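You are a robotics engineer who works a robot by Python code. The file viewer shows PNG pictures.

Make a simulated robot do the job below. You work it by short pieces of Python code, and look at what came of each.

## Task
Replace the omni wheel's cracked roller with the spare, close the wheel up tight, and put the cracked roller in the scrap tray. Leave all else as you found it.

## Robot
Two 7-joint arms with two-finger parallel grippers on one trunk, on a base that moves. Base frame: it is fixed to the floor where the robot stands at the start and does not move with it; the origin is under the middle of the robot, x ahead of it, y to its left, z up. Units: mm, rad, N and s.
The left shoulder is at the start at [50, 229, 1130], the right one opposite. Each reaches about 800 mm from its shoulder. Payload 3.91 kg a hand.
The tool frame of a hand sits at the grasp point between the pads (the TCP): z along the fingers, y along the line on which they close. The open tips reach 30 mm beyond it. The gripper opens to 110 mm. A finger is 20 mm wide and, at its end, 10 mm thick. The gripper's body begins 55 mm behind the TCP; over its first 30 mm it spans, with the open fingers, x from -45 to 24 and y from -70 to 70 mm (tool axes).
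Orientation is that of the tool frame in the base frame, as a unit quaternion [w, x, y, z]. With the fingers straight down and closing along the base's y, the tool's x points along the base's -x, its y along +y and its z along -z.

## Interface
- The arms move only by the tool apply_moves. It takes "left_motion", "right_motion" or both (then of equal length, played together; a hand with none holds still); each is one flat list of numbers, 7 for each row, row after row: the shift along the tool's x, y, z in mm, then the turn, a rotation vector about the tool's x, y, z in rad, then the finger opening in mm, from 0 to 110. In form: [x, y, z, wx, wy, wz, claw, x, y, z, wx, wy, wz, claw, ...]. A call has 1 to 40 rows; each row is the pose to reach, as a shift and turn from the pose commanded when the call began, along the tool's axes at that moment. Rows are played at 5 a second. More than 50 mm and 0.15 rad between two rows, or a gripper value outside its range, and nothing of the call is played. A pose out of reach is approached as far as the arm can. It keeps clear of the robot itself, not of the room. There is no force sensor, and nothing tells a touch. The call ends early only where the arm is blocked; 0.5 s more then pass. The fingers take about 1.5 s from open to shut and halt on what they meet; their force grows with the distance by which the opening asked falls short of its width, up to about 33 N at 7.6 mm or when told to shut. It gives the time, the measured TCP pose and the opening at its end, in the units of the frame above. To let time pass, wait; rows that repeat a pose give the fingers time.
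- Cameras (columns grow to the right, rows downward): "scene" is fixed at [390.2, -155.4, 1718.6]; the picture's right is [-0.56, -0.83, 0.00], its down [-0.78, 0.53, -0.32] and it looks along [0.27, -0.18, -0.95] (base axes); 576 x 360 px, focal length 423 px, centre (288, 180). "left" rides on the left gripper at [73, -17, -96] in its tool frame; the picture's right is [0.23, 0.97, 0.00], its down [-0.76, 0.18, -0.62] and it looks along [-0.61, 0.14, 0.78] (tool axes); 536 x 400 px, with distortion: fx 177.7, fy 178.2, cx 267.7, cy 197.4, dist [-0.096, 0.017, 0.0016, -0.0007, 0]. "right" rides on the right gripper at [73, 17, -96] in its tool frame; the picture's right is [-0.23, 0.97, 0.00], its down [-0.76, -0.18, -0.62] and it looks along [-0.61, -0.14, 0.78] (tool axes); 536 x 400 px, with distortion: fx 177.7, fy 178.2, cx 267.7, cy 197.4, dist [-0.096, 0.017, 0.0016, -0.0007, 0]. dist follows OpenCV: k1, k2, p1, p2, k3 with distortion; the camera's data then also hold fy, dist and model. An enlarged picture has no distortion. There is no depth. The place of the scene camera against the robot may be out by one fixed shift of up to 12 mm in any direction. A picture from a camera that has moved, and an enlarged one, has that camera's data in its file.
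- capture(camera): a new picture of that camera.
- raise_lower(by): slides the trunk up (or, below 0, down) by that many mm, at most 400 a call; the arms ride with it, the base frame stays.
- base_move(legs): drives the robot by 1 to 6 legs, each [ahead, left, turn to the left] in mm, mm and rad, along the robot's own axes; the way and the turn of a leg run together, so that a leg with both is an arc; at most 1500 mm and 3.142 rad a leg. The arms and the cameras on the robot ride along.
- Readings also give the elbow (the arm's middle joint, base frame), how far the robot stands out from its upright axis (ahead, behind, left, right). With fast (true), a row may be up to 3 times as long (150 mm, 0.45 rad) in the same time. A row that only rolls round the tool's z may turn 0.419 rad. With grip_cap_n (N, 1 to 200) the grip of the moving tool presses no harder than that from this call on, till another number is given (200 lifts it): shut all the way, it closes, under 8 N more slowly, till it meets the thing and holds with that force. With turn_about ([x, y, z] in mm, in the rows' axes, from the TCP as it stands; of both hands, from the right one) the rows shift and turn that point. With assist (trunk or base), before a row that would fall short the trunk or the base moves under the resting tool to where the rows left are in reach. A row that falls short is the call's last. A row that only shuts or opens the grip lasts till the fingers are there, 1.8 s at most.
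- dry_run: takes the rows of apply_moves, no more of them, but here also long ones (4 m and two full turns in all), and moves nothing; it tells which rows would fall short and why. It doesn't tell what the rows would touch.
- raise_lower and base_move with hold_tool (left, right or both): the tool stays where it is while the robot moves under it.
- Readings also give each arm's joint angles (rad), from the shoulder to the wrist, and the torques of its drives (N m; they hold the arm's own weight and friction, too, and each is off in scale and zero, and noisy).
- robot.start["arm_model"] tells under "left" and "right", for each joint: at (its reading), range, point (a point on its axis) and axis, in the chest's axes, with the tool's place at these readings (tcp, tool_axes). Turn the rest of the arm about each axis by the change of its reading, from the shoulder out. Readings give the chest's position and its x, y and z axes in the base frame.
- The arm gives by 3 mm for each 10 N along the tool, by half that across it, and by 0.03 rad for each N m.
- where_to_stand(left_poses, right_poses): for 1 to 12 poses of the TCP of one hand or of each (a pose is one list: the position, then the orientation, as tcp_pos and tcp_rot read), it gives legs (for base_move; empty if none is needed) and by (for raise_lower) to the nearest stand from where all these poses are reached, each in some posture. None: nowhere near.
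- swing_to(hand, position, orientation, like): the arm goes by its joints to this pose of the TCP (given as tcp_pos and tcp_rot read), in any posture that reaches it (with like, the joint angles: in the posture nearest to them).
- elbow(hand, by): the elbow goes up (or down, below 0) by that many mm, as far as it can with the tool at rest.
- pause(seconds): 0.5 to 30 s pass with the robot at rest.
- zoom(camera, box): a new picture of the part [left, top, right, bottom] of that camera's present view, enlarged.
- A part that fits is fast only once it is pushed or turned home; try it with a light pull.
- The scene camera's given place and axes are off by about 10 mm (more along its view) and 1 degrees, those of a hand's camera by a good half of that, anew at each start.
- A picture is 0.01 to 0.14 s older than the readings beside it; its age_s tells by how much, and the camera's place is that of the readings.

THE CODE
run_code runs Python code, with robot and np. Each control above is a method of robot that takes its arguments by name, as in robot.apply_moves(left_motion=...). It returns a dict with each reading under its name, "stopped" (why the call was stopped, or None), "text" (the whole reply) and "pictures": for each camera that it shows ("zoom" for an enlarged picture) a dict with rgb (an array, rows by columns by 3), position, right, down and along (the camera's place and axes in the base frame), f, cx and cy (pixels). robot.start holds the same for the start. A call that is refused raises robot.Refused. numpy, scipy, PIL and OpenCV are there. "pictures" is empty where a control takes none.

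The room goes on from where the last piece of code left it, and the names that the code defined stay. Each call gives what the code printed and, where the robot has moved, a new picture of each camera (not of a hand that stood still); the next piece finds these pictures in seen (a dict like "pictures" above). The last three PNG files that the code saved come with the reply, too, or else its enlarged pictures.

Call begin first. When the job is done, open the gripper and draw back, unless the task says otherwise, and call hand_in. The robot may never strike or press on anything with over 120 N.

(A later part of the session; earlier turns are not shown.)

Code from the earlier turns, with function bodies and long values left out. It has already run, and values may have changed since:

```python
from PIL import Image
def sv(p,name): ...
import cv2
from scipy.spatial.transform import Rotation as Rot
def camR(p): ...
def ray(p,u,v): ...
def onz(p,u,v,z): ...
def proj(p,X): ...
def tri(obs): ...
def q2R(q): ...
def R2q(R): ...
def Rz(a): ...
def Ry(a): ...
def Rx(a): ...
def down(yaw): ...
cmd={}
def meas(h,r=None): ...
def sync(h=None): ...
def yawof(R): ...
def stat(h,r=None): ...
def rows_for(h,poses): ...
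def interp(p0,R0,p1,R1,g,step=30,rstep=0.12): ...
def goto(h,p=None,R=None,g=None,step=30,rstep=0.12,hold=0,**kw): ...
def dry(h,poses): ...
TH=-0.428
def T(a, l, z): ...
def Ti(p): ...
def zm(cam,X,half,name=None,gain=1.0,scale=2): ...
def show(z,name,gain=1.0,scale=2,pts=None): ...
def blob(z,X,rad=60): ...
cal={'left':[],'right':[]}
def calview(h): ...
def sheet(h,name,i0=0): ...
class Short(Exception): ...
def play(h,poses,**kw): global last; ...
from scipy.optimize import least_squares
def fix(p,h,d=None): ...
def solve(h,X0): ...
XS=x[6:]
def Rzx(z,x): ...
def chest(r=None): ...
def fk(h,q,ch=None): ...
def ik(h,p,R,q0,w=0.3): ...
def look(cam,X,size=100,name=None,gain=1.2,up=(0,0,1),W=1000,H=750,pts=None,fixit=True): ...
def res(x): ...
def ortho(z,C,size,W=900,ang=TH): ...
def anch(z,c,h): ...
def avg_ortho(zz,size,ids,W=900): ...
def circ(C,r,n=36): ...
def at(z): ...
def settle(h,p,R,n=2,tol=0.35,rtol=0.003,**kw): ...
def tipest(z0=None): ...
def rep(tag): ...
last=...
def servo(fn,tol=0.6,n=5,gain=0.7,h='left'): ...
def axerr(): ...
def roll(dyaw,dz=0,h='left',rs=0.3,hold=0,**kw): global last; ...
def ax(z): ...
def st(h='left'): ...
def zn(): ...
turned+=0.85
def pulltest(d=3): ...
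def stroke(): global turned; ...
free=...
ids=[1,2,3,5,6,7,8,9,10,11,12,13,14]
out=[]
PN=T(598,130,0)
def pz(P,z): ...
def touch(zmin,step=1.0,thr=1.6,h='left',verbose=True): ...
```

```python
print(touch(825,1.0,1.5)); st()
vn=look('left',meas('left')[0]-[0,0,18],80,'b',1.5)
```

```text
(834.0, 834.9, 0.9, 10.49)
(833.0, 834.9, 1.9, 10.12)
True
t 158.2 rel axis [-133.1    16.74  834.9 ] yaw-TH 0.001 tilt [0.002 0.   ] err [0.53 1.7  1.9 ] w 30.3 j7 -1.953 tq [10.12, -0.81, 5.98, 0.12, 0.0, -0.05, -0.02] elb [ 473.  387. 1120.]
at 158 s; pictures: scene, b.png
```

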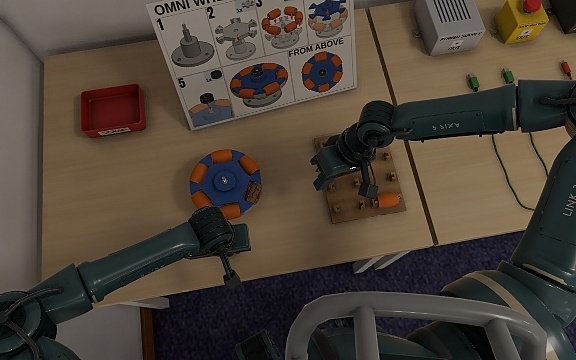

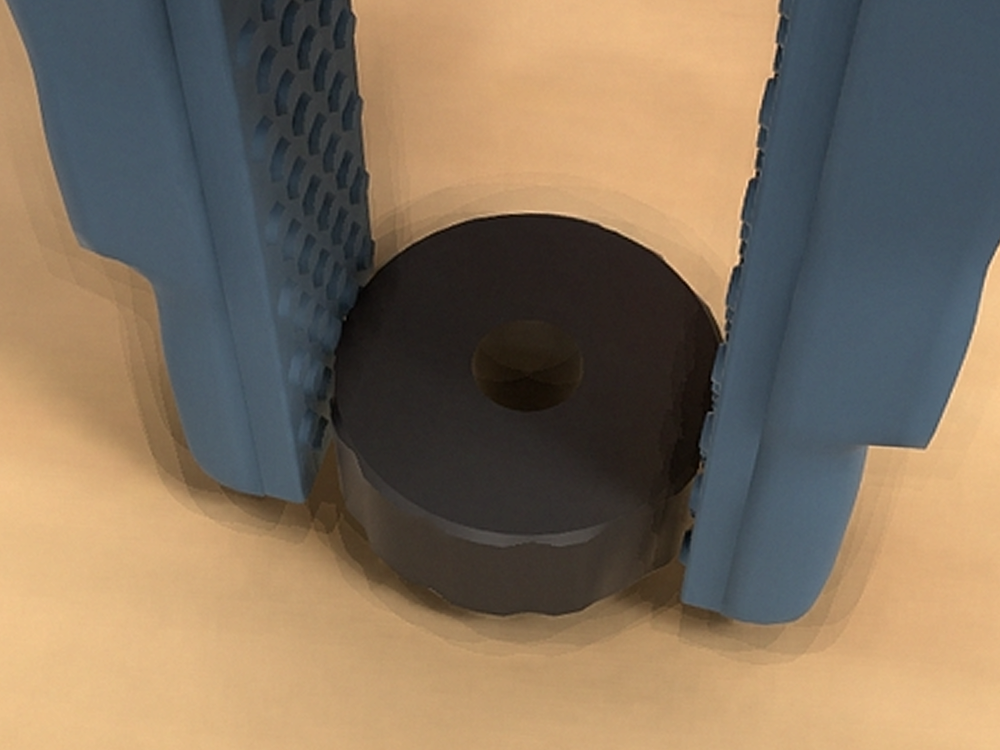

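```python
goto('left',pz(PN,834.3),hold=1); nut_meas=meas('left'); nut_cap=robot.capture(camera='left')
goto('left',g=46,hold=1)
vn2=look('left',meas('left')[0]-[0,0,18],80,'b',1.5)
goto('left',pz(PN,870),step=10); goto('left',pz(PN,940))
ts=[];rs=[]
for c in cal['left']:
    p,R=c['pose']; t=R.T@(c['z']['position']-p); C=camR(c['z']); ts.append(t); rs.append(Rot.from_matrix(R.T@C).as_rotvec())
ts=np.array(ts); rs=np.array(rs); print(ts.mean(0),ts.std(0),rs.mean(0),rs.std(0))
print(nut_cap['text']); print(nut_meas[0],nut_meas[1].T@(nut_cap['pictures']['left']['position']-nut_meas[0]))
```

```text
[ 71.457 -17.242 -96.677] [1.133 0.485 0.75 ] [-0.567 -0.45   1.287] [0.001 0.001 0.001]
taken
[ 599.2 -128.6  834.9] [ 72.002 -18.334 -96.9  ]
at 162 s; pictures: scene, left, b.png
```

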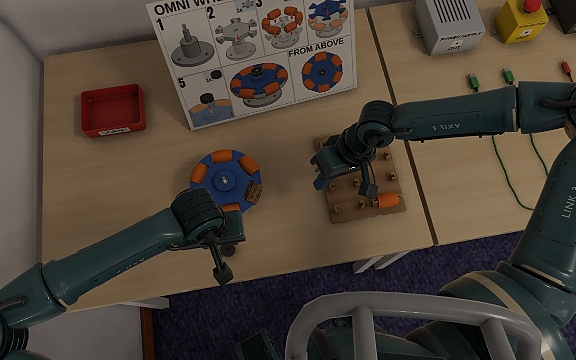

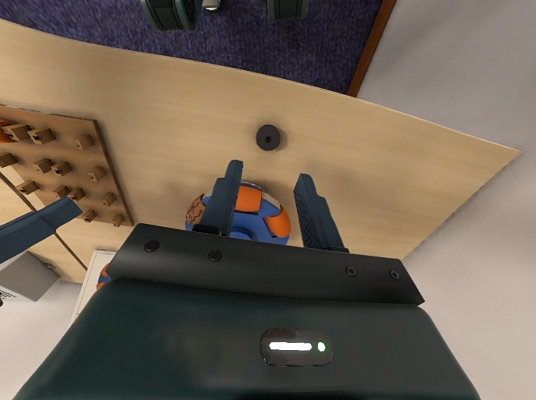

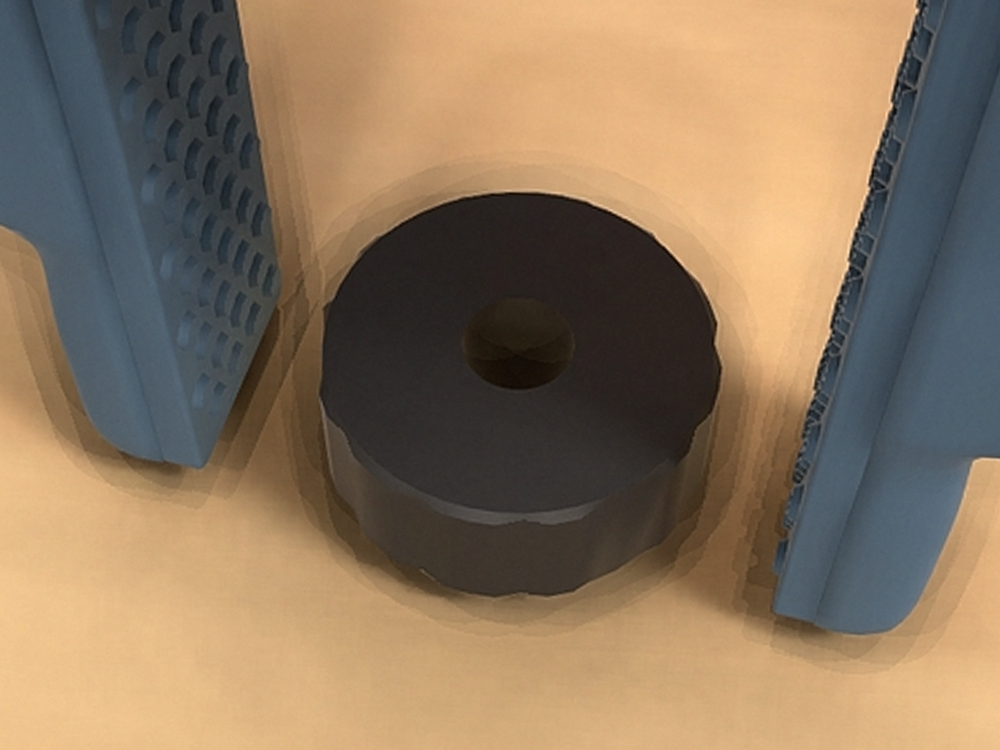

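```python
RC=Rot.from_rotvec(rs.mean(0)).as_matrix()
for c in cal['left']:
    p,R=c['pose']; print(Ti(c['z']['position']-p-R@[73,-17,-96]).round(1),end=' ')
print()
def alt(c,wc):
    p,R=c['pose']; q=dict(c['z']); q['position']=(1-wc)*(p+R@[73,-17,-96])+wc*c['z']['position']; return q
for wc in [0,0.5,1]:
    def res(x):
        o=[]
        for c in cal['left']:
            q=fix(alt(c,wc),'left',x[:6]); dist=np.linalg.norm(q['position']-x[6:])
            o+=list((proj(q,x[6:])[0]-c['b'][1])*dist/q['f'])
        return np.r_[o,x[:3]/5*0.3,x[3:6]/0.01*0.3]
    s=least_squares(res,np.r_[np.zeros(6),XS],x_scale=[1,1,1,.01,.01,.01,1,1,1]); print(wc,s.x,s.fun[:-6].std())
```

```text
[ 2.  -0.2  0.5] [ 2.2 -0.6  0.9] [ 2.8 -0.3  0.4] [ 1.6 -1.7  0.2] [ 1.6 -1.7  0.2] [-0.2  0.4  1.4] [-0.7 -0.4 -0. ] [-1.4  1.2  2.1] [ 0.5  0.3 -0.6] [ 2.7 -1.   2.1] [ 1.8 -0.6  1.4] [ 0.6 -0.1 -0.3] [ 1.5 -0.5  1.2] [-0.2 -0.3  1.3] [2.9 0.4 0.4] 
0 [  -0.577   -3.499   -2.845   -0.006   -0.007    0.007  714.429 -199.603  897.089] 0.6295667463128303
0.5 [  -1.673   -3.702   -4.831   -0.004   -0.002    0.008  714.178 -200.022  897.033] 0.458366892448393
1 [  -2.774   -3.888   -6.792   -0.002    0.003    0.009  713.927 -200.441  896.996] 0.5256870103021509
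at 162 s; pictures: none, as the robot has not moved
```

```python
TC=ts.mean(0)
def tool_of(raw):
    C=camR(raw); U,_,Vt=np.linalg.svd(C); R=U@Vt@RC.T
    return np.array(raw['position'])-R@TC,R
def incam(raw):
    """the left camera expressed in the tool frame"""
    q=dict(raw); q['position']=TC.copy(); q['right'],q['down'],q['along']=RC.T
    return fix(q,'left')
goto('left',ax(950),down(TH),g=58); goto('left',ax(915),step=12); goto('left',ax(902),step=4,hold=1); st()
vl=look('left',at(880),110,'a',1.3); vb=look('right',at(880),110,'b',1.5)
```

```text
t 165.6 rel axis [ -0.63   1.77 902.1 ] yaw-TH -0.001 tilt [ 0.002 -0.002] err [-0.63  1.77  0.1 ] w 57.8 j7 -2.3 tq [13.83, -0.62, 7.21, -0.94, 0.02, 0.02, -0.04] elb [ 521.  321. 1144.]
at 166 s; pictures: scene, left, a.png, b.png
```

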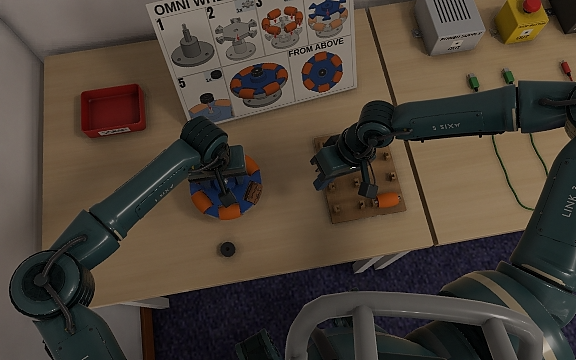

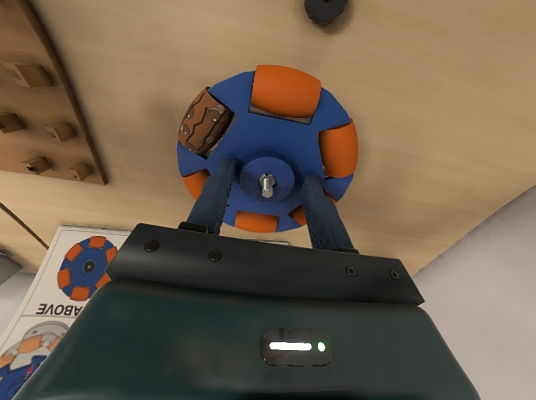

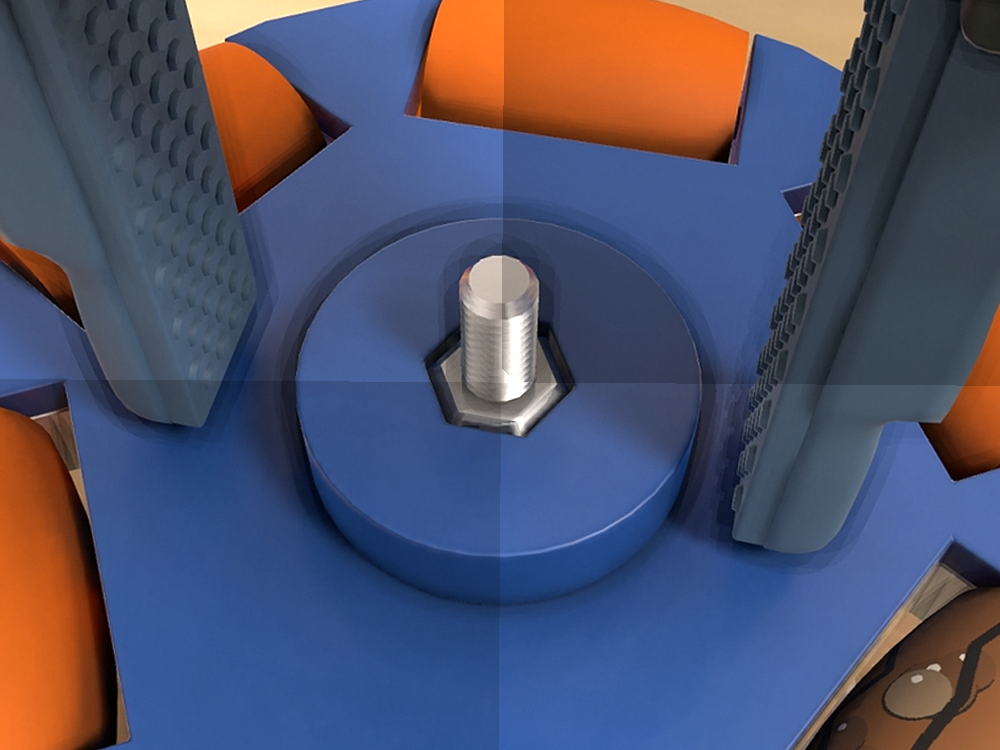

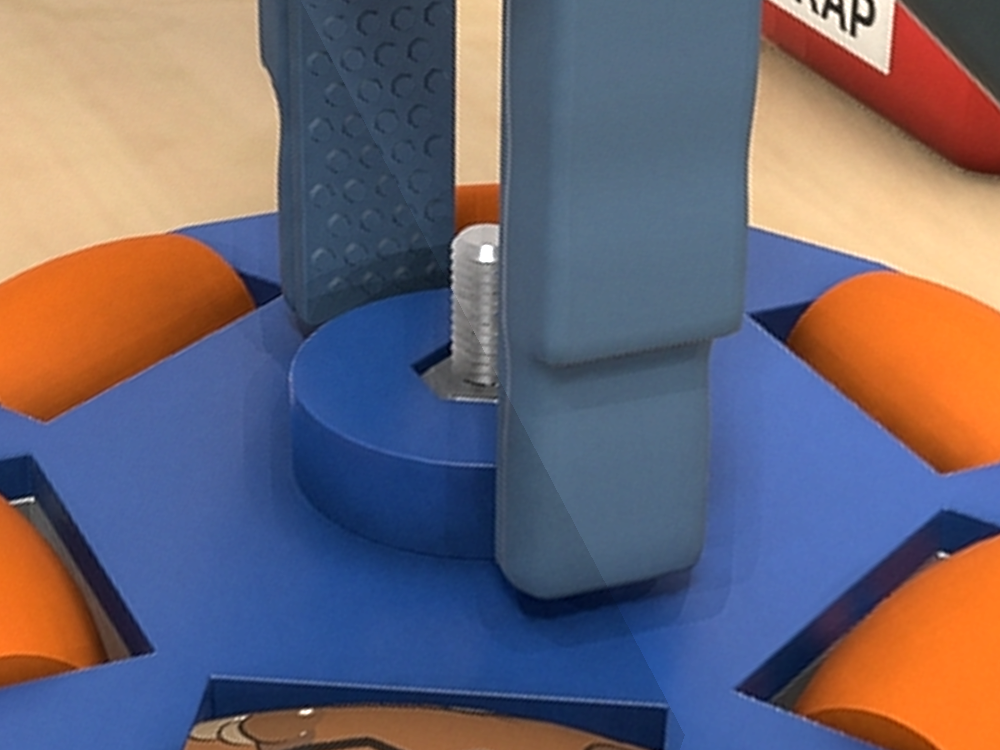

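```python
def tiles(cam,boxes): return [robot.zoom(camera=cam,box=[int(x) for x in b])['pictures']['zoom'] for b in boxes]
def grab(P,conv,cam='left',tile=(100,75)):
    """zoom tiles that cover the 3D points P"""
    p=robot.capture(camera=cam)['pictures'][cam]; uv=proj(conv(p),P); Hh,Ww=p['rgb'].shape[:2]
    l,t=np.maximum(uv.min(0)-2,0); r_,b=np.minimum(uv.max(0)+2,[Ww,Hh])
    nx=int(np.ceil((r_-l)/tile[0])); ny=int(np.ceil((b-t)/tile[1])); m_=4
    return tiles(cam,[[max(0,l+(r_-l)*i/nx-m_),max(0,t+(b-t)*j/ny-m_),min(Ww,l+(r_-l)*(i+1)/nx+m_),min(Hh,t+(b-t)*(j+1)/ny+m_)] for i in range(nx) for j in range(ny)])
def render(Z,conv,P):
    H,W=P.shape[:2]; out=np.zeros((H,W,3),np.uint8); best=np.zeros((H,W))-1
    for z in Z:
        q=conv(z); m=(proj(q,P.reshape(-1,3))-.5).reshape(H,W,2).astype(np.float32)
        im=cv2.remap(z['rgb'],m[...,0],m[...,1],cv2.INTER_CUBIC); h2,w2=z['rgb'].shape[:2]
        s_=np.minimum(np.minimum(m[...,0],w2-1-m[...,0]),np.minimum(m[...,1],h2-1-m[...,1])); k=s_>best; out[k]=im[k]; best[k]=s_[k]
    return out
def tgrid(zt,size,W=900,c=(0,0)):
    uu,vv=np.meshgrid((np.arange(W)+.5-W/2)*size/W,(np.arange(W)+.5-W/2)*size/W)
    return np.stack([c[0]+vv,c[1]-uu,np.full_like(uu,zt)],-1)
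def tview(zt,size,name=None,Z=None,W=900,gain=1.3,c=(0,0),circles=(),grid=None):
    P=tgrid(zt,size,W,c)
    if Z is None: Z=grab(P[::100,::100].reshape(-1,3).tolist()+[P[-1,-1],P[0,-1],P[-1,0]],incam)
    im=render(Z,incam,P)
    if name:
        a=np.clip(im*gain,0,255).astype(np.uint8); k=W/size
        cv2.drawMarker(a,(int(W/2+c[1]*k),int(W/2-c[0]*k)),(0,255,0),0,24,1)
        for (x,y,rad) in circles:
            for t in np.linspace(0,2*np.pi,48,endpoint=False):
                cv2.circle(a,(int(W/2-(y-c[1]+rad*np.sin(t))*k),int(W/2+(x-c[0]+rad*np.cos(t))*k)),1,(0,255,0),-1)
        Image.fromarray(a).save(name+'.png')
    return im,Z
def fitcircle(im,size,c0,r0,span=2.0,mode='edge',arcs=None,free_r=True,c=(0,0)):
    """circle in a tview picture; returns tool x,y,r"""
    W=im.shape[0]; k=W/size; g=cv2.GaussianBlur(im.astype(np.float32),(0,0),1.0)
    x,y,r=c0[0],c0[1],r0
    for it,sp in enumerate([span,span*.6,0.7]):
        th=np.linspace(0,2*np.pi,180,endpoint=False)
        if arcs is not None: th=th[arcs(th)]
        s=np.linspace(-sp,sp,81)
        X=x+(r+s)[None]*np.cos(th)[:,None]; Y=y+(r+s)[None]*np.sin(th)[:,None]
        pr=cv2.remap(g,(W/2-(Y-c[1])*k-.5).astype(np.float32),(W/2+(X-c[0])*k-.5).astype(np.float32),cv2.INTER_LINEAR)
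        if mode=='edge': d=np.linalg.norm(np.gradient(pr,axis=1),axis=2)
        elif mode=='ridge': d=pr[...,0]
        j=d.argmax(1); px=X[np.arange(len(th)),j]; py=Y[np.arange(len(th)),j]
        f=lambda v: np.hypot(px-v[0],py-v[1])-(v[2] if free_r else r0)
        so=least_squares(f,[x,y,r],loss='cauchy',f_scale=0.15); x,y,r=so.x
    return np.array([x,y,r]),float(np.median(abs(so.fun)))
goto('left',ax(901),hold=1)
zt=meas('left')[0][2]-880
im,Z=tview(zt,60); cc,q_=fitcircle(im,60,(0,0),22,3,'edge'); print(cc,q_)
tview(zt,60,'a',Z,circles=[cc])
```

```text
[-1.177 -2.76  22.283] 0.044807997984142034
at 166 s; pictures: scene, a.png
```

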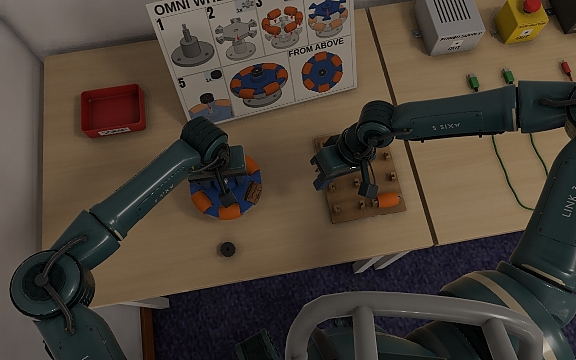

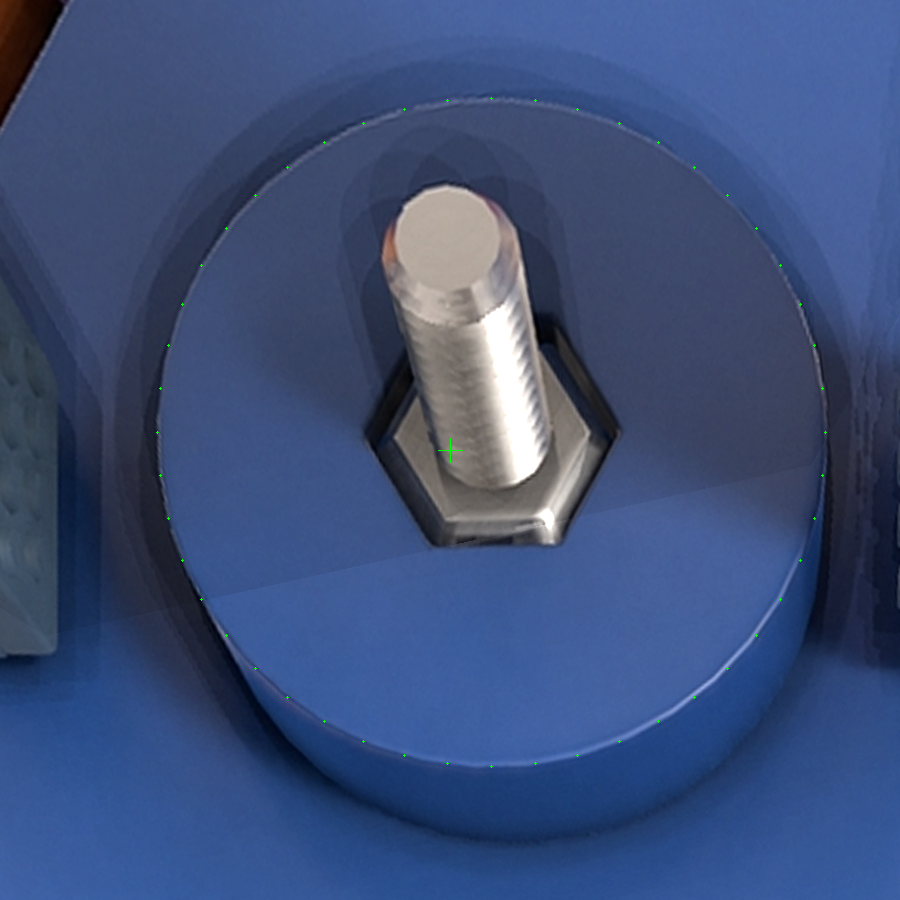

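```python
def hub(zt=21.0,name=None):
    im,Z=tview(zt,60); cc,q_=fitcircle(im,60,(0,0),22.2,3.5,'edge',arcs=lambda t:abs(np.sin(t))<0.9)
    if name: tview(zt,60,name,Z,circles=[cc])
    return cc,q_
def huberr():
    cc,q_=hub(meas('left')[0][2]-880); R=meas('left')[1]; return -R@np.array([cc[0]+0.5,cc[1]+0.7,0])
servo(huberr,0.6); st(); print(hub())
goto('left',g=0,hold=2); st(); print(hub(21,'a'))
plate_cmd=(cmd['left'][0].copy(),cmd['left'][1].copy()); plate_meas=meas('left'); print(Ti(plate_cmd[0]-ax(0)))
plate_ref,plate_Z=tview(32,190,'b')
plate_obs=look('right',at(865),190,'c')
```

```text
servo 1 [ 0.26  0.42 -0.  ]
t 166.6 rel axis [  0.39   0.48 900.9 ] yaw-TH -0.001 tilt [ 0.002 -0.002] err [-0.08  1.9  -0.1 ] w 57.8 j7 -2.3 tq [13.91, -0.53, 7.53, -1.02, 0.17, 0.12, -0.03] elb [ 521.  323. 1146.]
(array([-0.289, -1.095, 22.286]), 0.04176612938465851)
t 167.8 rel axis [  0.34   0.35 900.9 ] yaw-TH -0.001 tilt [ 0.002 -0.002] err [-0.13  1.76 -0.1 ] w 43.9 j7 -2.3 tq [14.25, -0.16, 7.34, -0.69, 0.07, 0.04, 0.03] elb [ 521.  323. 1146.]
(array([-0.347, -0.751, 22.286]), 0.047289704008727895)
[  0.474  -1.415 901.003]
at 168 s; pictures: scene, left, a.png, b.png, c.png
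```

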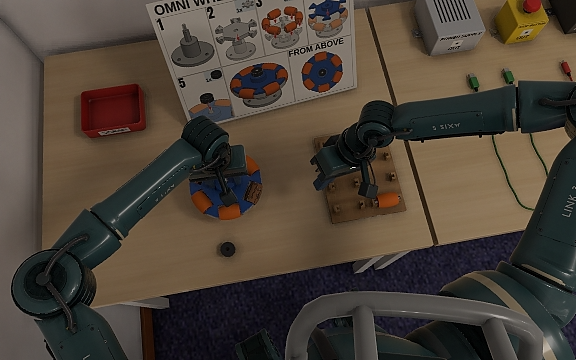

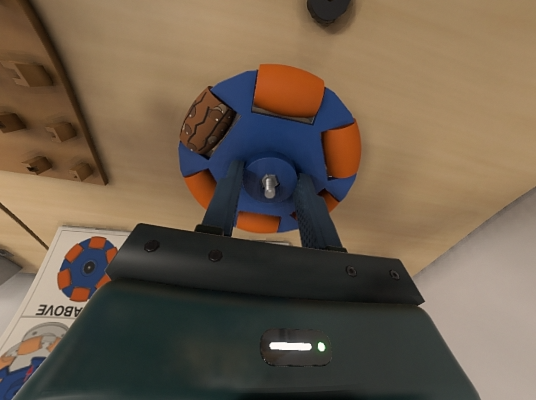

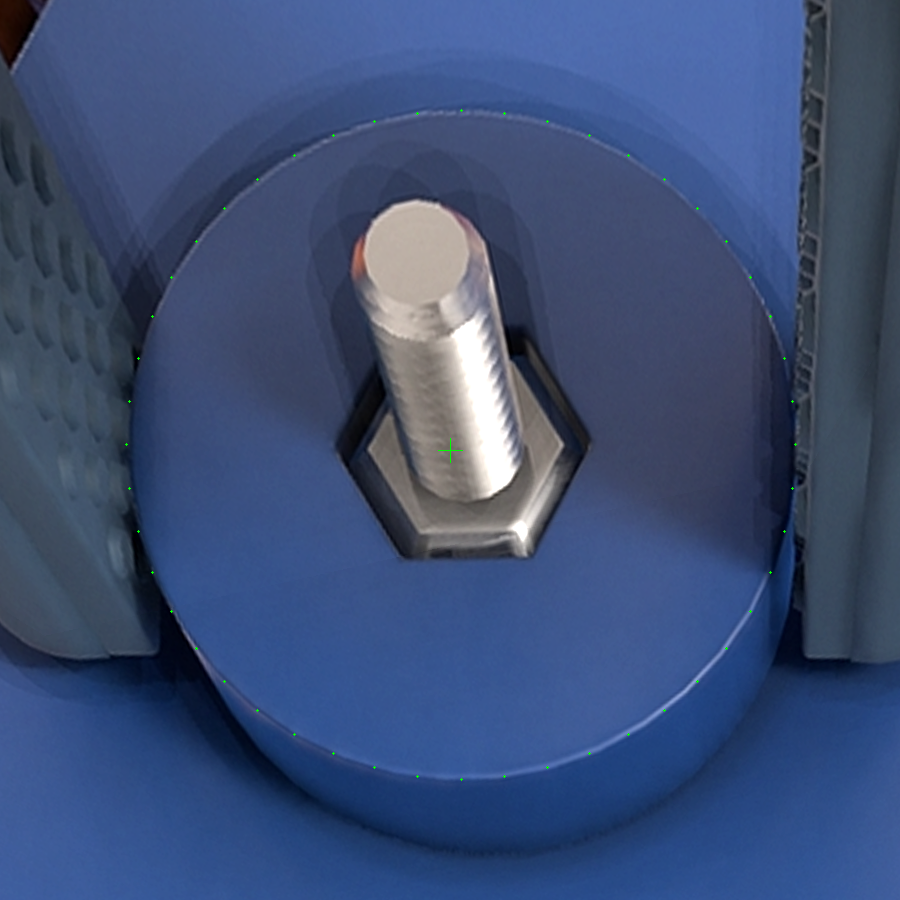

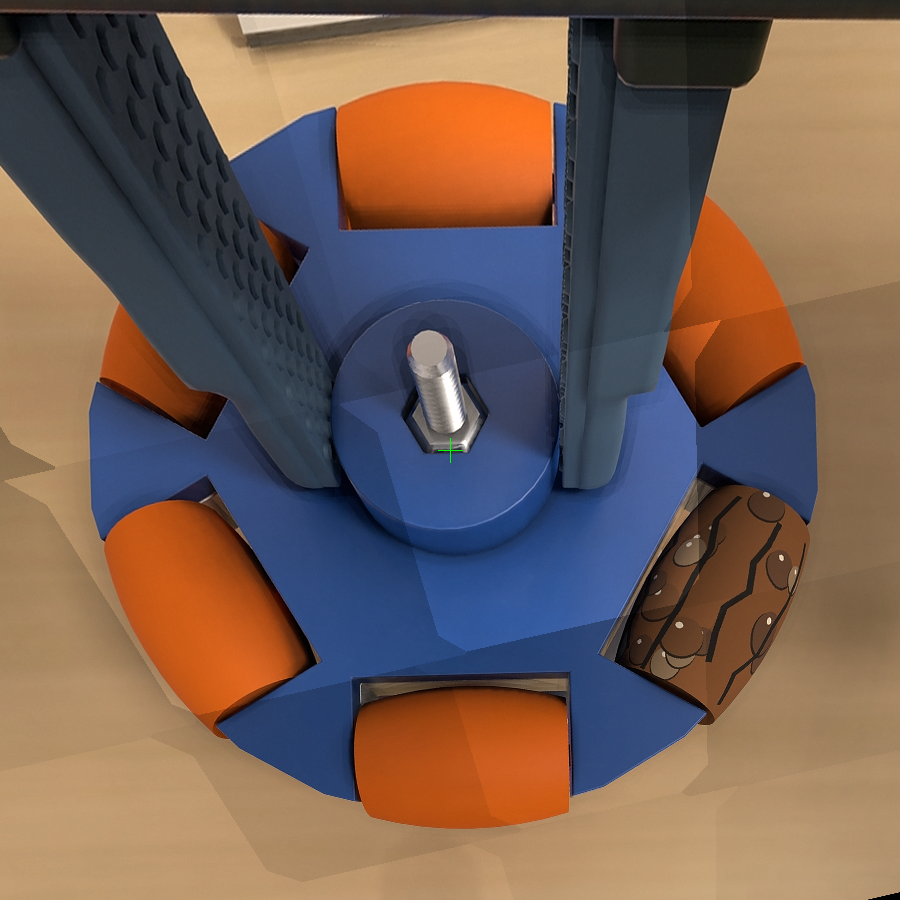

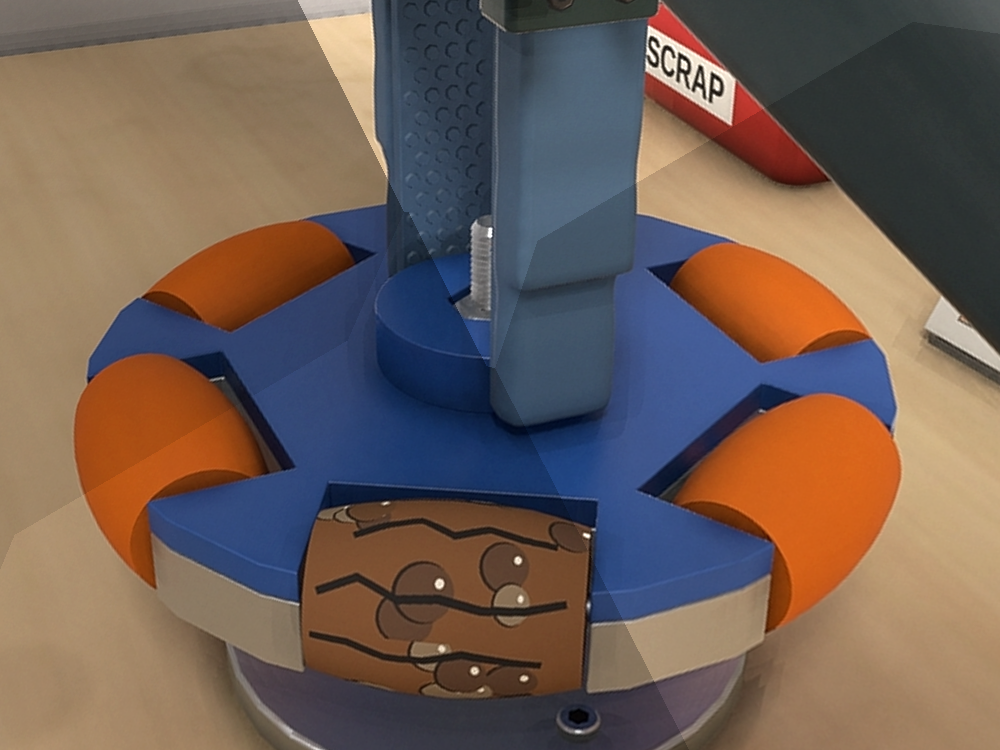

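```python
pc=plate_cmd[0]
refs={}
for dz in [3,8,14,20]:
    goto('left',pc+[0,0,dz],step=1.5,hold=1); st(); print(hub())
    refs[dz]=(meas('left'),tview(32,190)[1])
vb=look('right',at(875),190,'a')
tview(21,60,'b'); tview(32,190,'c',refs[20][1]);
```

```text
t 168.5 rel axis [  0.8   -0.65 904.4 ] yaw-TH -0.001 tilt [ 0.002 -0.002] err [0.33 0.76 0.4 ] w 43.9 j7 -2.3 tq [15.15, -0.01, 8.22, -0.67, 0.21, 0.12, -0.01] elb [ 521.  321. 1146.]
(array([-0.328, -0.734, 22.284]), 0.059151594855752165)
t 169.6 rel axis [  1.01  -1.11 908.9 ] yaw-TH -0.001 tilt [ 0.002 -0.002] err [ 0.54  0.31 -0.1 ] w 43.9 j7 -2.3 tq [15.21, -0.28, 7.96, -0.74, 0.1, 0.09, -0.01] elb [ 520.  322. 1148.]
(array([-0.343, -0.75 , 22.29 ]), 0.046889306282484)
t 170.8 rel axis [  1.23   0.09 915.2 ] yaw-TH -0.001 tilt [ 0.002 -0.002] err [0.76 1.51 0.2 ] w 43.9 j7 -2.3 tq [15.32, -0.25, 8.16, -1.07, 0.15, 0.13, -0.03] elb [ 521.  319. 1152.]
(array([-0.337, -0.732, 22.283]), 0.06122186245658412)
t 172.0 rel axis [  0.06   0.   921.5 ] yaw-TH -0.001 tilt [ 0.002 -0.002] err [-0.41  1.42  0.5 ] w 43.9 j7 -2.3 tq [15.44, 0.17, 8.17, -0.73, 0.19, 0.14, 0.01] elb [ 521.  323. 1155.]
(array([-0.335, -0.731, 22.283]), 0.060040010254912346)
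at 172 s; pictures: scene, left, a.png, b.png, c.png
```

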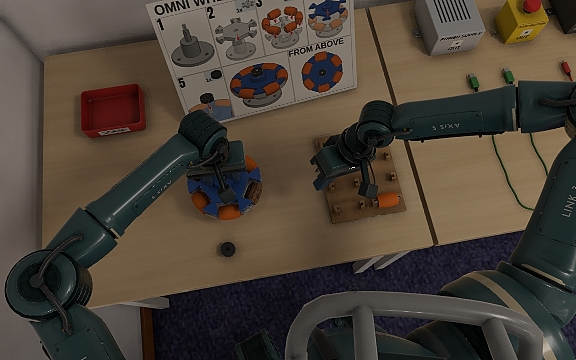

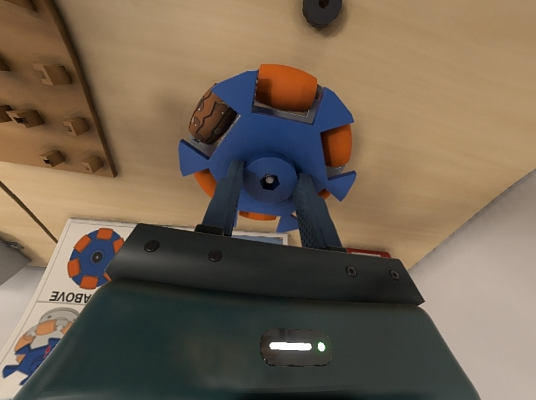

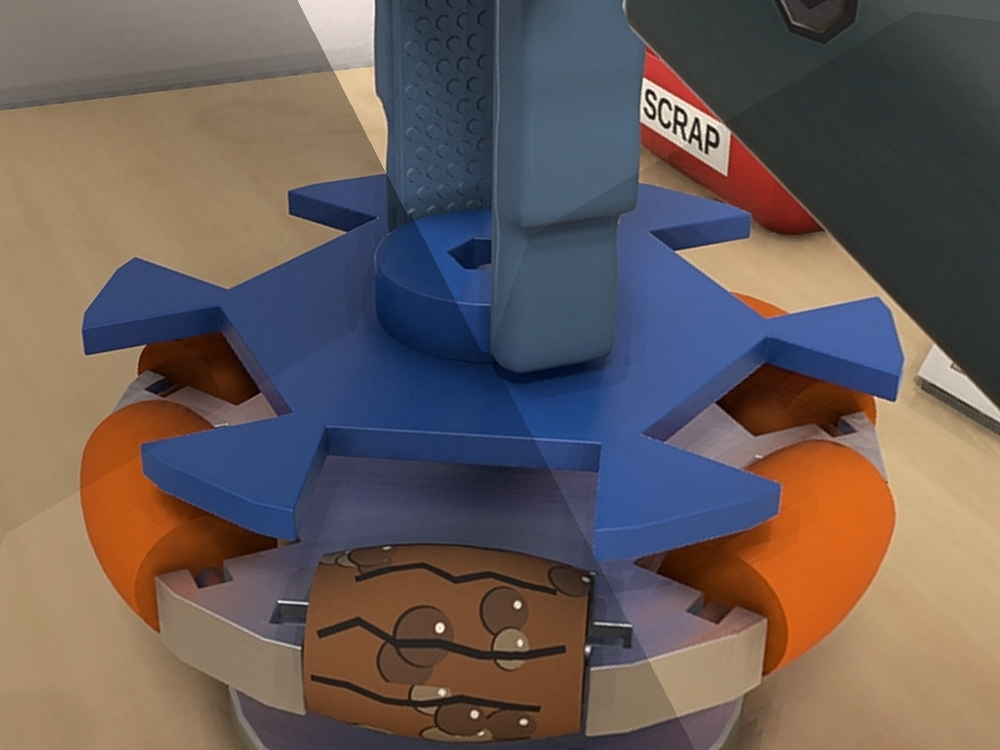

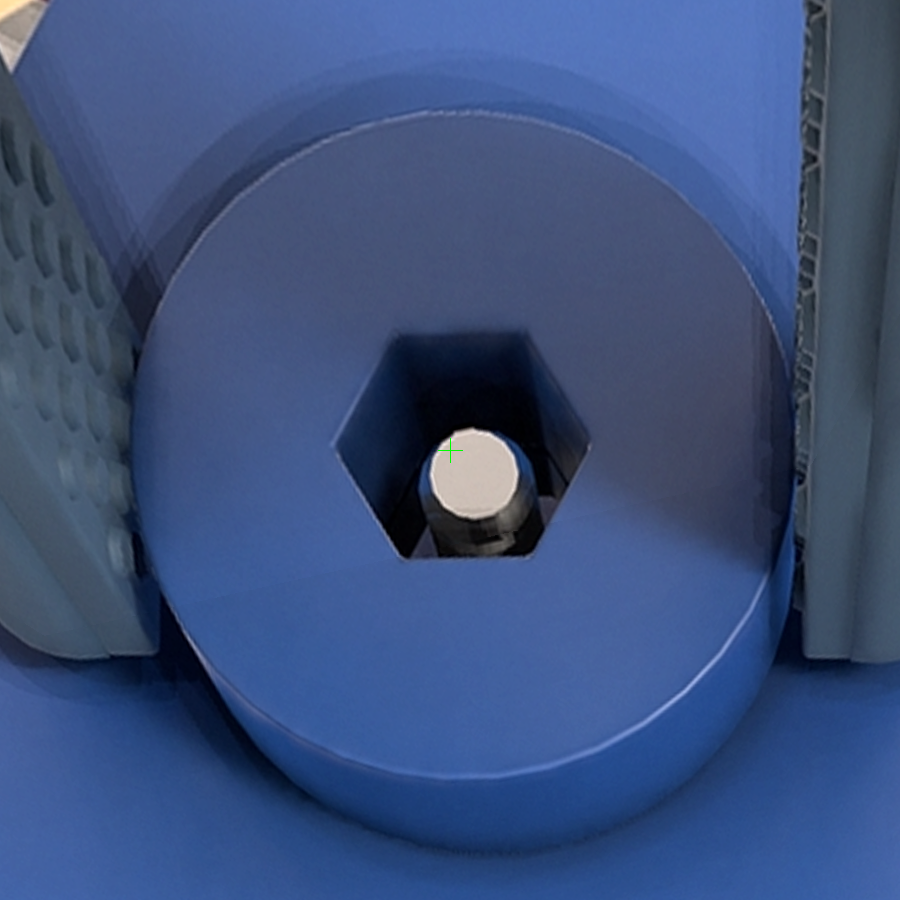

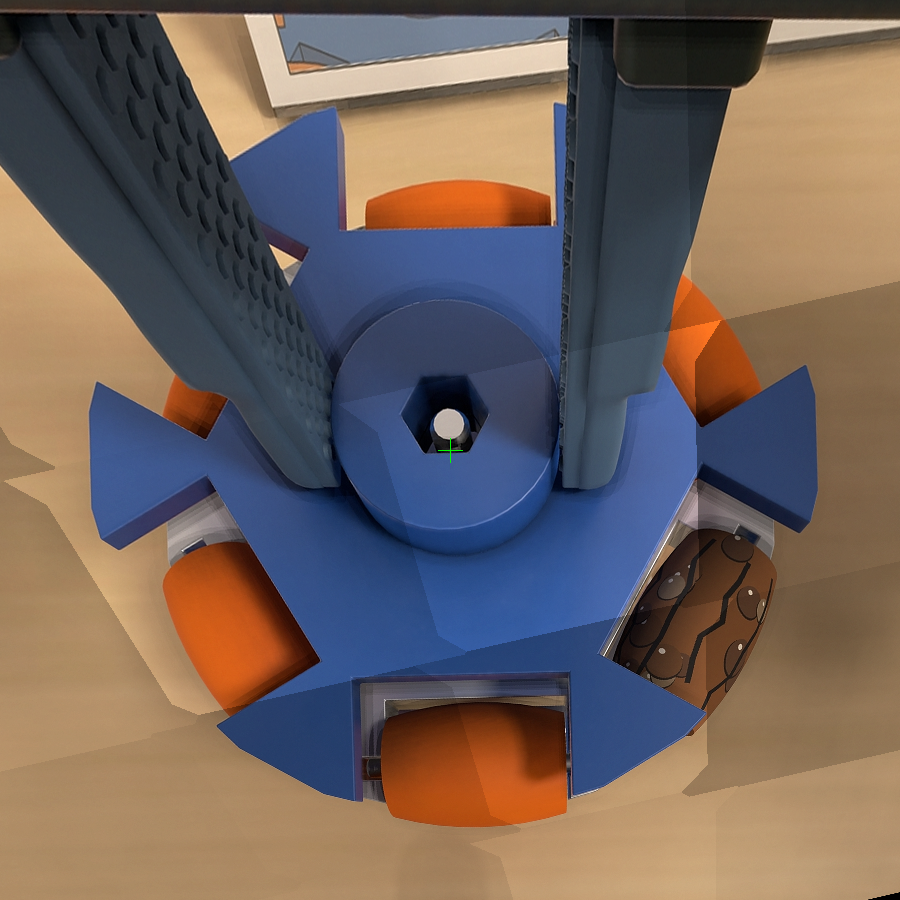

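```python
for dz in [28,42]:
    goto('left',pc+[0,0,dz],step=3,hold=1); st(); refs[dz]=(meas('left'),tview(32,190)[1])
goto('left',pc+[0,0,60],step=10)
PP=T(740,300,0)
goto('left',pz(T(740,220,0),961),step=20); st()
goto('left',pz(PP,961),step=20); st()
goto('left',pz(PP,900),step=15); st()
print(last['stands out'])
```

```text
t 172.8 rel axis [  1.54   1.34 930.4 ] yaw-TH -0.001 tilt [ 0.002 -0.002] err [1.07 2.75 1.4 ] w 43.9 j7 -2.3 tq [15.25, -0.06, 8.25, -0.9, 0.17, 0.12, -0.03] elb [ 516.  328. 1159.]
t 174.1 rel axis [  0.91  -0.16 942.7 ] yaw-TH -0.001 tilt [ 0.002 -0.002] err [ 0.43  1.25 -0.3 ] w 43.9 j7 -2.302 tq [15.17, 0.07, 7.95, -1.24, 0.17, 0.14, -0.01] elb [ 516.  323. 1166.]
t 176.7 rel axis [  6.68 106.45 961.1 ] yaw-TH -0.001 tilt [ 0.002 -0.002] err [-1.7  1.4  0.1] w 43.9 j7 -2.532 tq [15.58, -0.73, 7.79, -1.55, 0.05, 0.16, -0.04] elb [ 483.  377. 1174.]
t 178.1 rel axis [  9.   186.65 961.  ] yaw-TH -0.001 tilt [ 0.002 -0.002] err [0.63 1.6  0.  ] w 43.9 j7 -2.728 tq [15.67, -1.02, 7.61, -0.74, 0.01, 0.1, 0.03] elb [ 458.  403. 1167.]
t 179.6 rel axis [  9.25 187.31 900.8 ] yaw-TH -0.001 tilt [0.002 0.   ] err [0.87 2.27 0.8 ] w 43.9 j7 -2.728 tq [15.44, -0.73, 7.81, -0.97, 0.1, 0.14, 0.03] elb [ 462.  400. 1145.]
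[607.0, 295.0, 453.0, 519.0]
at 180 s; pictures: scene, left, 544_zoom.png, 545_zoom.png, 546_zoom.png
```

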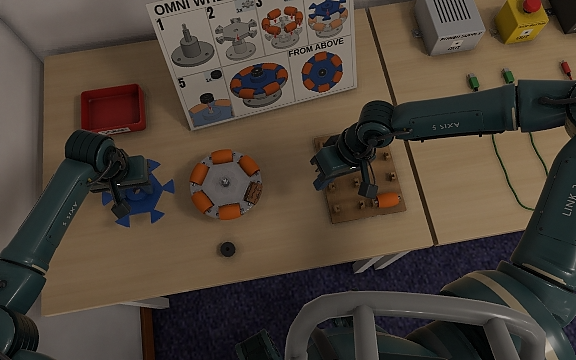

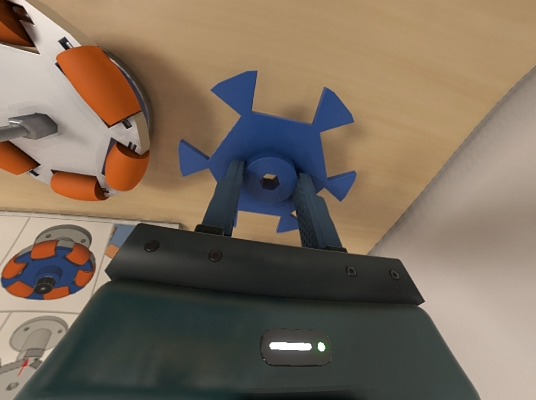

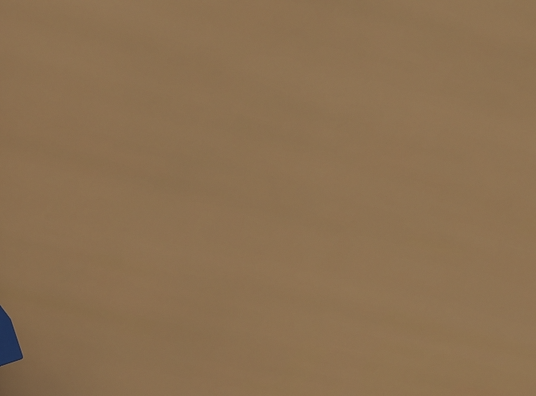

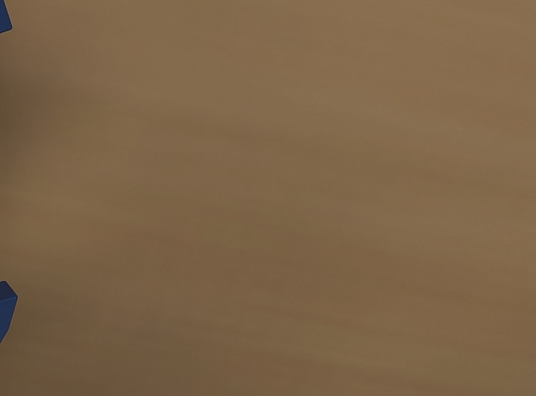

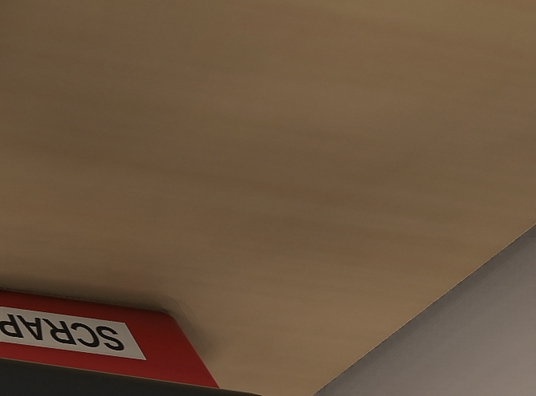

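```python
goto('left',pz(PP,846),step=10,hold=1); st()
print(touch(832,1.0,1.6)); st()
zc=meas('left')[0][2]
goto('left',pz(PP,zc-0.5),hold=1); print(hub()); plate_tab=(cmd['left'][0].copy(),meas('left'))
goto('left',g=58,hold=1); print(hub()); st()
goto('left',pz(PP,870),step=10); goto('left',pz(PP,960))
goto('left',ax(960)); st()
tview(960-863,190,'a',gain=1.1); vb=look('right',at(865),190,'b')
```

```text
t 181.2 rel axis [  8.05 187.53 844.4 ] yaw-TH -0.001 tilt [0.002 0.002] err [-0.33  2.49 -1.6 ] w 43.9 j7 -2.74 tq [15.57, -0.01, 7.39, -0.27, 0.01, 0.04, 0.01] elb [ 466.  397. 1114.]
(845.0, 843.9, 0.5, 15.28)
(844.0, 843.7, 1.3, 15.21)
(843.0, 842.8, 1.4, 15.33)
(842.0, 841.3, 0.9, 15.11)
(841.0, 841.6, 2.2, 15.06)
True
t 183.8 rel axis [  8.99 186.2  841.6 ] yaw-TH -0.001 tilt [0.002 0.002] err [0.61 1.16 0.6 ] w 43.9 j7 -2.744 tq [15.06, -0.51, 7.53, -0.72, 0.04, 0.04, -0.01] elb [ 468.  393. 1113.]
(array([-0.337, -0.755, 22.3  ]), 0.041806076419392824)
(array([ 1.175, -1.199, 21.895]), 0.03564672409036618)
t 185.1 rel axis [  8.76 186.21 841.6 ] yaw-TH -0.001 tilt [0.002 0.002] err [0.39 1.16 0.5 ] w 57.9 j7 -2.744 tq [14.1, -0.5, 6.95, -0.5, 0.08, 0.09, -0.01] elb [ 468.  393. 1113.]
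t 188.9 rel axis [ -0.2   0.1 961.3] yaw-TH -0.001 tilt [-0.001  0.004] err [-0.2  0.1  1.3] w 57.9 j7 -2.304 tq [13.95, -0.4, 7.56, -1.25, 0.18, 0.04, -0.02] elb [ 517.  325. 1173.]
at 189 s; pictures: scene, left, a.png, b.png
```

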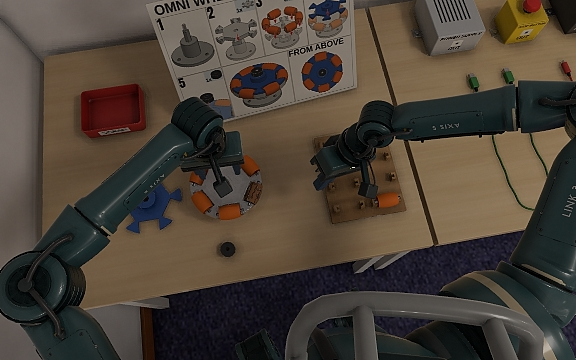

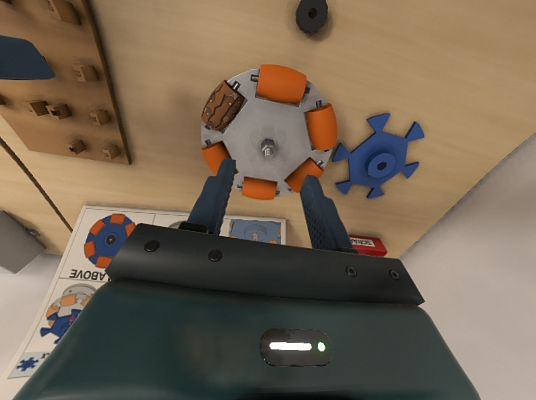

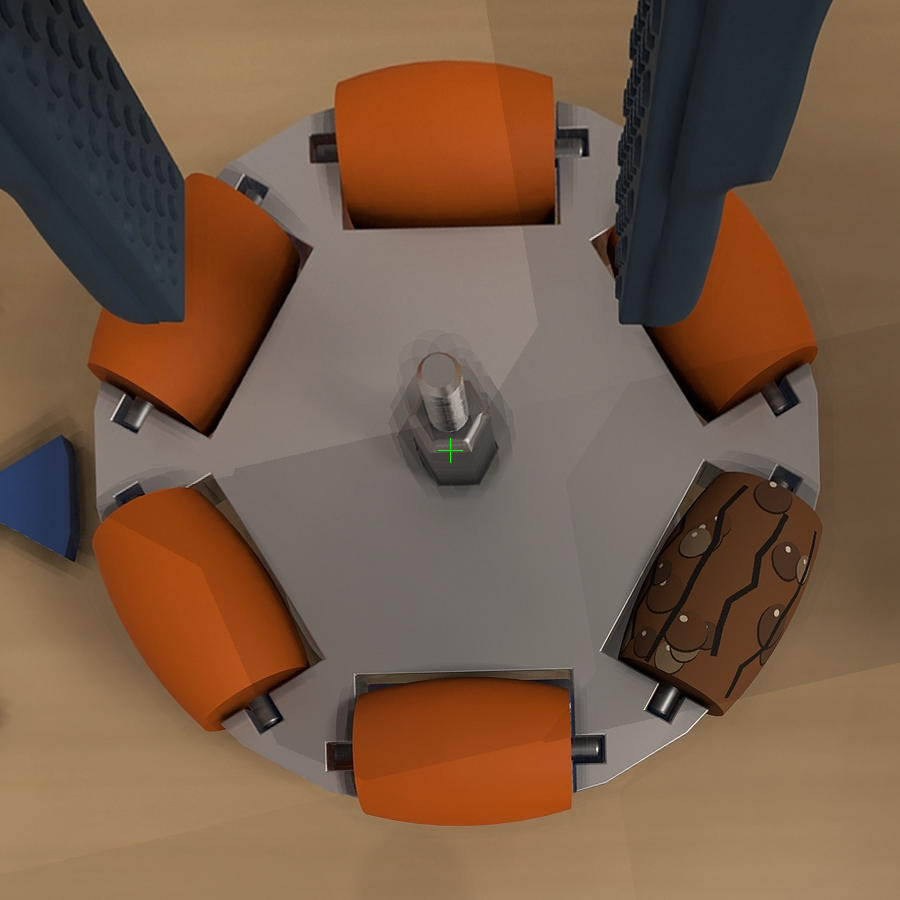

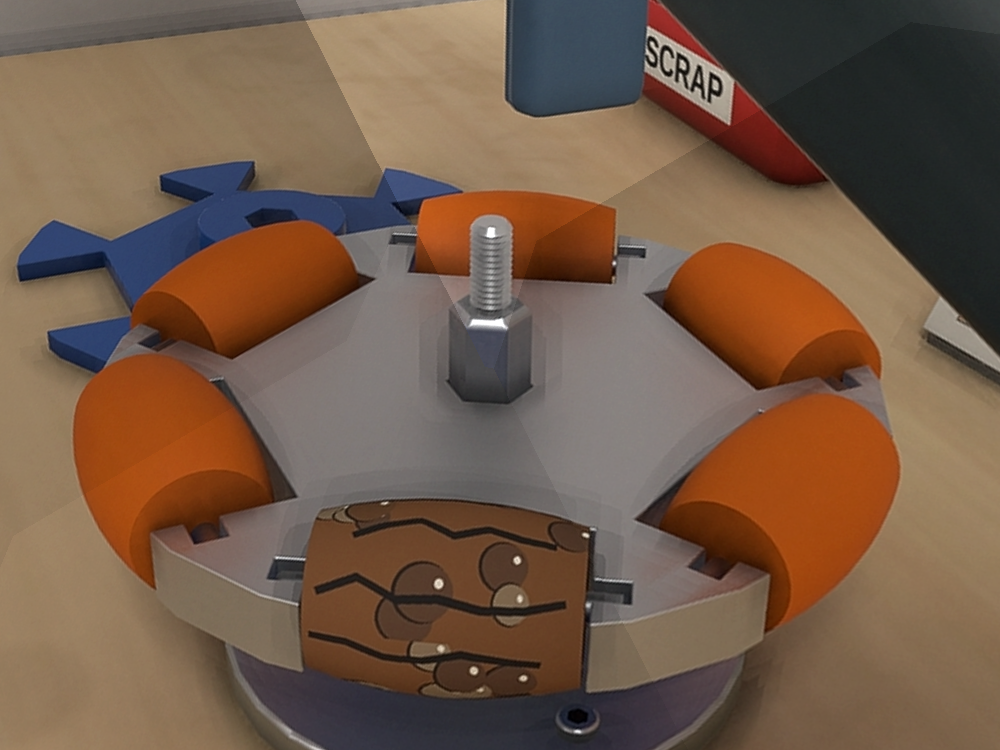

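```python
sync('right')
goto('right',p=T(660,-150,1010),R=down(TH+0.1))
goto('right',p=T(600,-520,1060),R=down(TH-0.3)); stat('right')
rackv=[]
def fixl(z): return fix(z,'left')
def wgrid(C,size,W=900,ang=TH):
    uu,vv=np.meshgrid((np.arange(W)+.5-W/2)*size/W,(np.arange(W)+.5-W/2)*size/W)
    return np.array(C)+(-vv[...,None]*Rz(ang)[:,0]-uu[...,None]*Rz(ang)[:,1])
def wview(C,size,name=None,Z=None,W=900,gain=1.2,ang=TH,cam='left'):
    P=wgrid(C,size,W,ang); cv=(lambda z: fix(z,cam))
    if Z is None: Z=grab(P[::100,::100].reshape(-1,3).tolist()+[P[-1,-1],P[0,-1],P[-1,0]],cv,cam)
    im=render(Z,cv,P)
    if name:
        a=np.clip(im*gain,0,255).astype(np.uint8); cv2.drawMarker(a,(W//2,W//2),(0,255,0),0,24,1); Image.fromarray(a).save(name+'.png')
    return im,Z
goto('left',T(680,-180,960),down(TH+0.3),g=44); st()
im,Z=wview(T(660,-200,828),240,'a'); rackv.append(Z)
goto('left',T(635,-200,930),down(TH+1.6)); st()
im,Z=wview(T(660,-200,828),240,'b'); rackv.append(Z)
```

```text
right t 193.9 pos [ 331.1 -722.  1059.7] yaw -0.726 z [-0.001  0.009 -1.   ] err [ 1.048  0.126 -0.3  ] [0.009 0.001 0.002] w 0.0 stopped None
   j [ 0.855  2.306 -0.92   1.995 -1.117  1.457 -2.749] tq [-1.82  6.25  4.04 -2.74 -0.2   0.09  0.06] elbow [55.3, -613.2, 1277.4]
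time_s: 196.3
left_tcp_pos: [559.8, -422.2, 959.1]
left_tcp_rot: [-0.002, 0.079, 0.997, 0.0]
left_gripper_width: 43.7
left_joint angles: [1.627, -0.41, -1.602, 1.037, -1.494, 1.55, -1.705]
left_joint torques: [12.13, 0.63, 6.44, -0.33, 0.16, 0.0, 0.0]
left_elbow: [548.4, -120.3, 1153.7]
left hand out of reach, approached as far as the arm can: row 10 (row 10: joint 2 at its end (1 is at the shoulder); short by 29.0 mm and 0.035 rad)
right_tcp_pos: [331.1, -721.8, 1059.7]
right_tcp_rot: [-0.002, 0.355, 0.935, 0.002]
right_gripper_width: 0.0
right_joint angles: [0.843, 2.313, -0.918, 1.997, -1.114, 1.447, -2.749]
right_joint torques: [-1.06, 5.75, 4.24, -3.0, -0.07, 0.23, 0.02]
right_elbow: [58.0, -607.4, 1276.7]
left joints allow a turn about the tool's z of: [1.222, -4.712]
trunk travel left (down, up): [-358.0, 145.0]
robot x, y, heading: [212.5, -156.3, -0.149]
stands out: [428.0, 295.0, 295.0, 601.0]
chest position: [213.9, -160.0, 1139.7]
chest axes: [[0.989, -0.1482, 0.0], [0.1482, 0.989, 0.0002], [-0.0001, -0.0002, 1.0]]
Traceback (most recent call last):
  File "code43", line 17, in <module>
    goto('left',T(680,-180,960),down(TH+0.3),g=44); st()
    ~~~~^^^^^^^^^^^^^^^^^^^^^^^^^^^^^^^^^^^^^^^^^^
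  File "code5", line 47, in goto
    return play(h,ps,**kw)
  File "code12", line 11, in play
    print(r['text']); sync(h); raise Short(str(r['stopped'])+str(bad))
                               ^^^^^^^^^^^^^^^^^^^^^^^^^^^^^^^^^^^^^^^
Short: None['left hand out of reach, approached as far as the arm can']
at 196 s; pictures: scene, right, left
```

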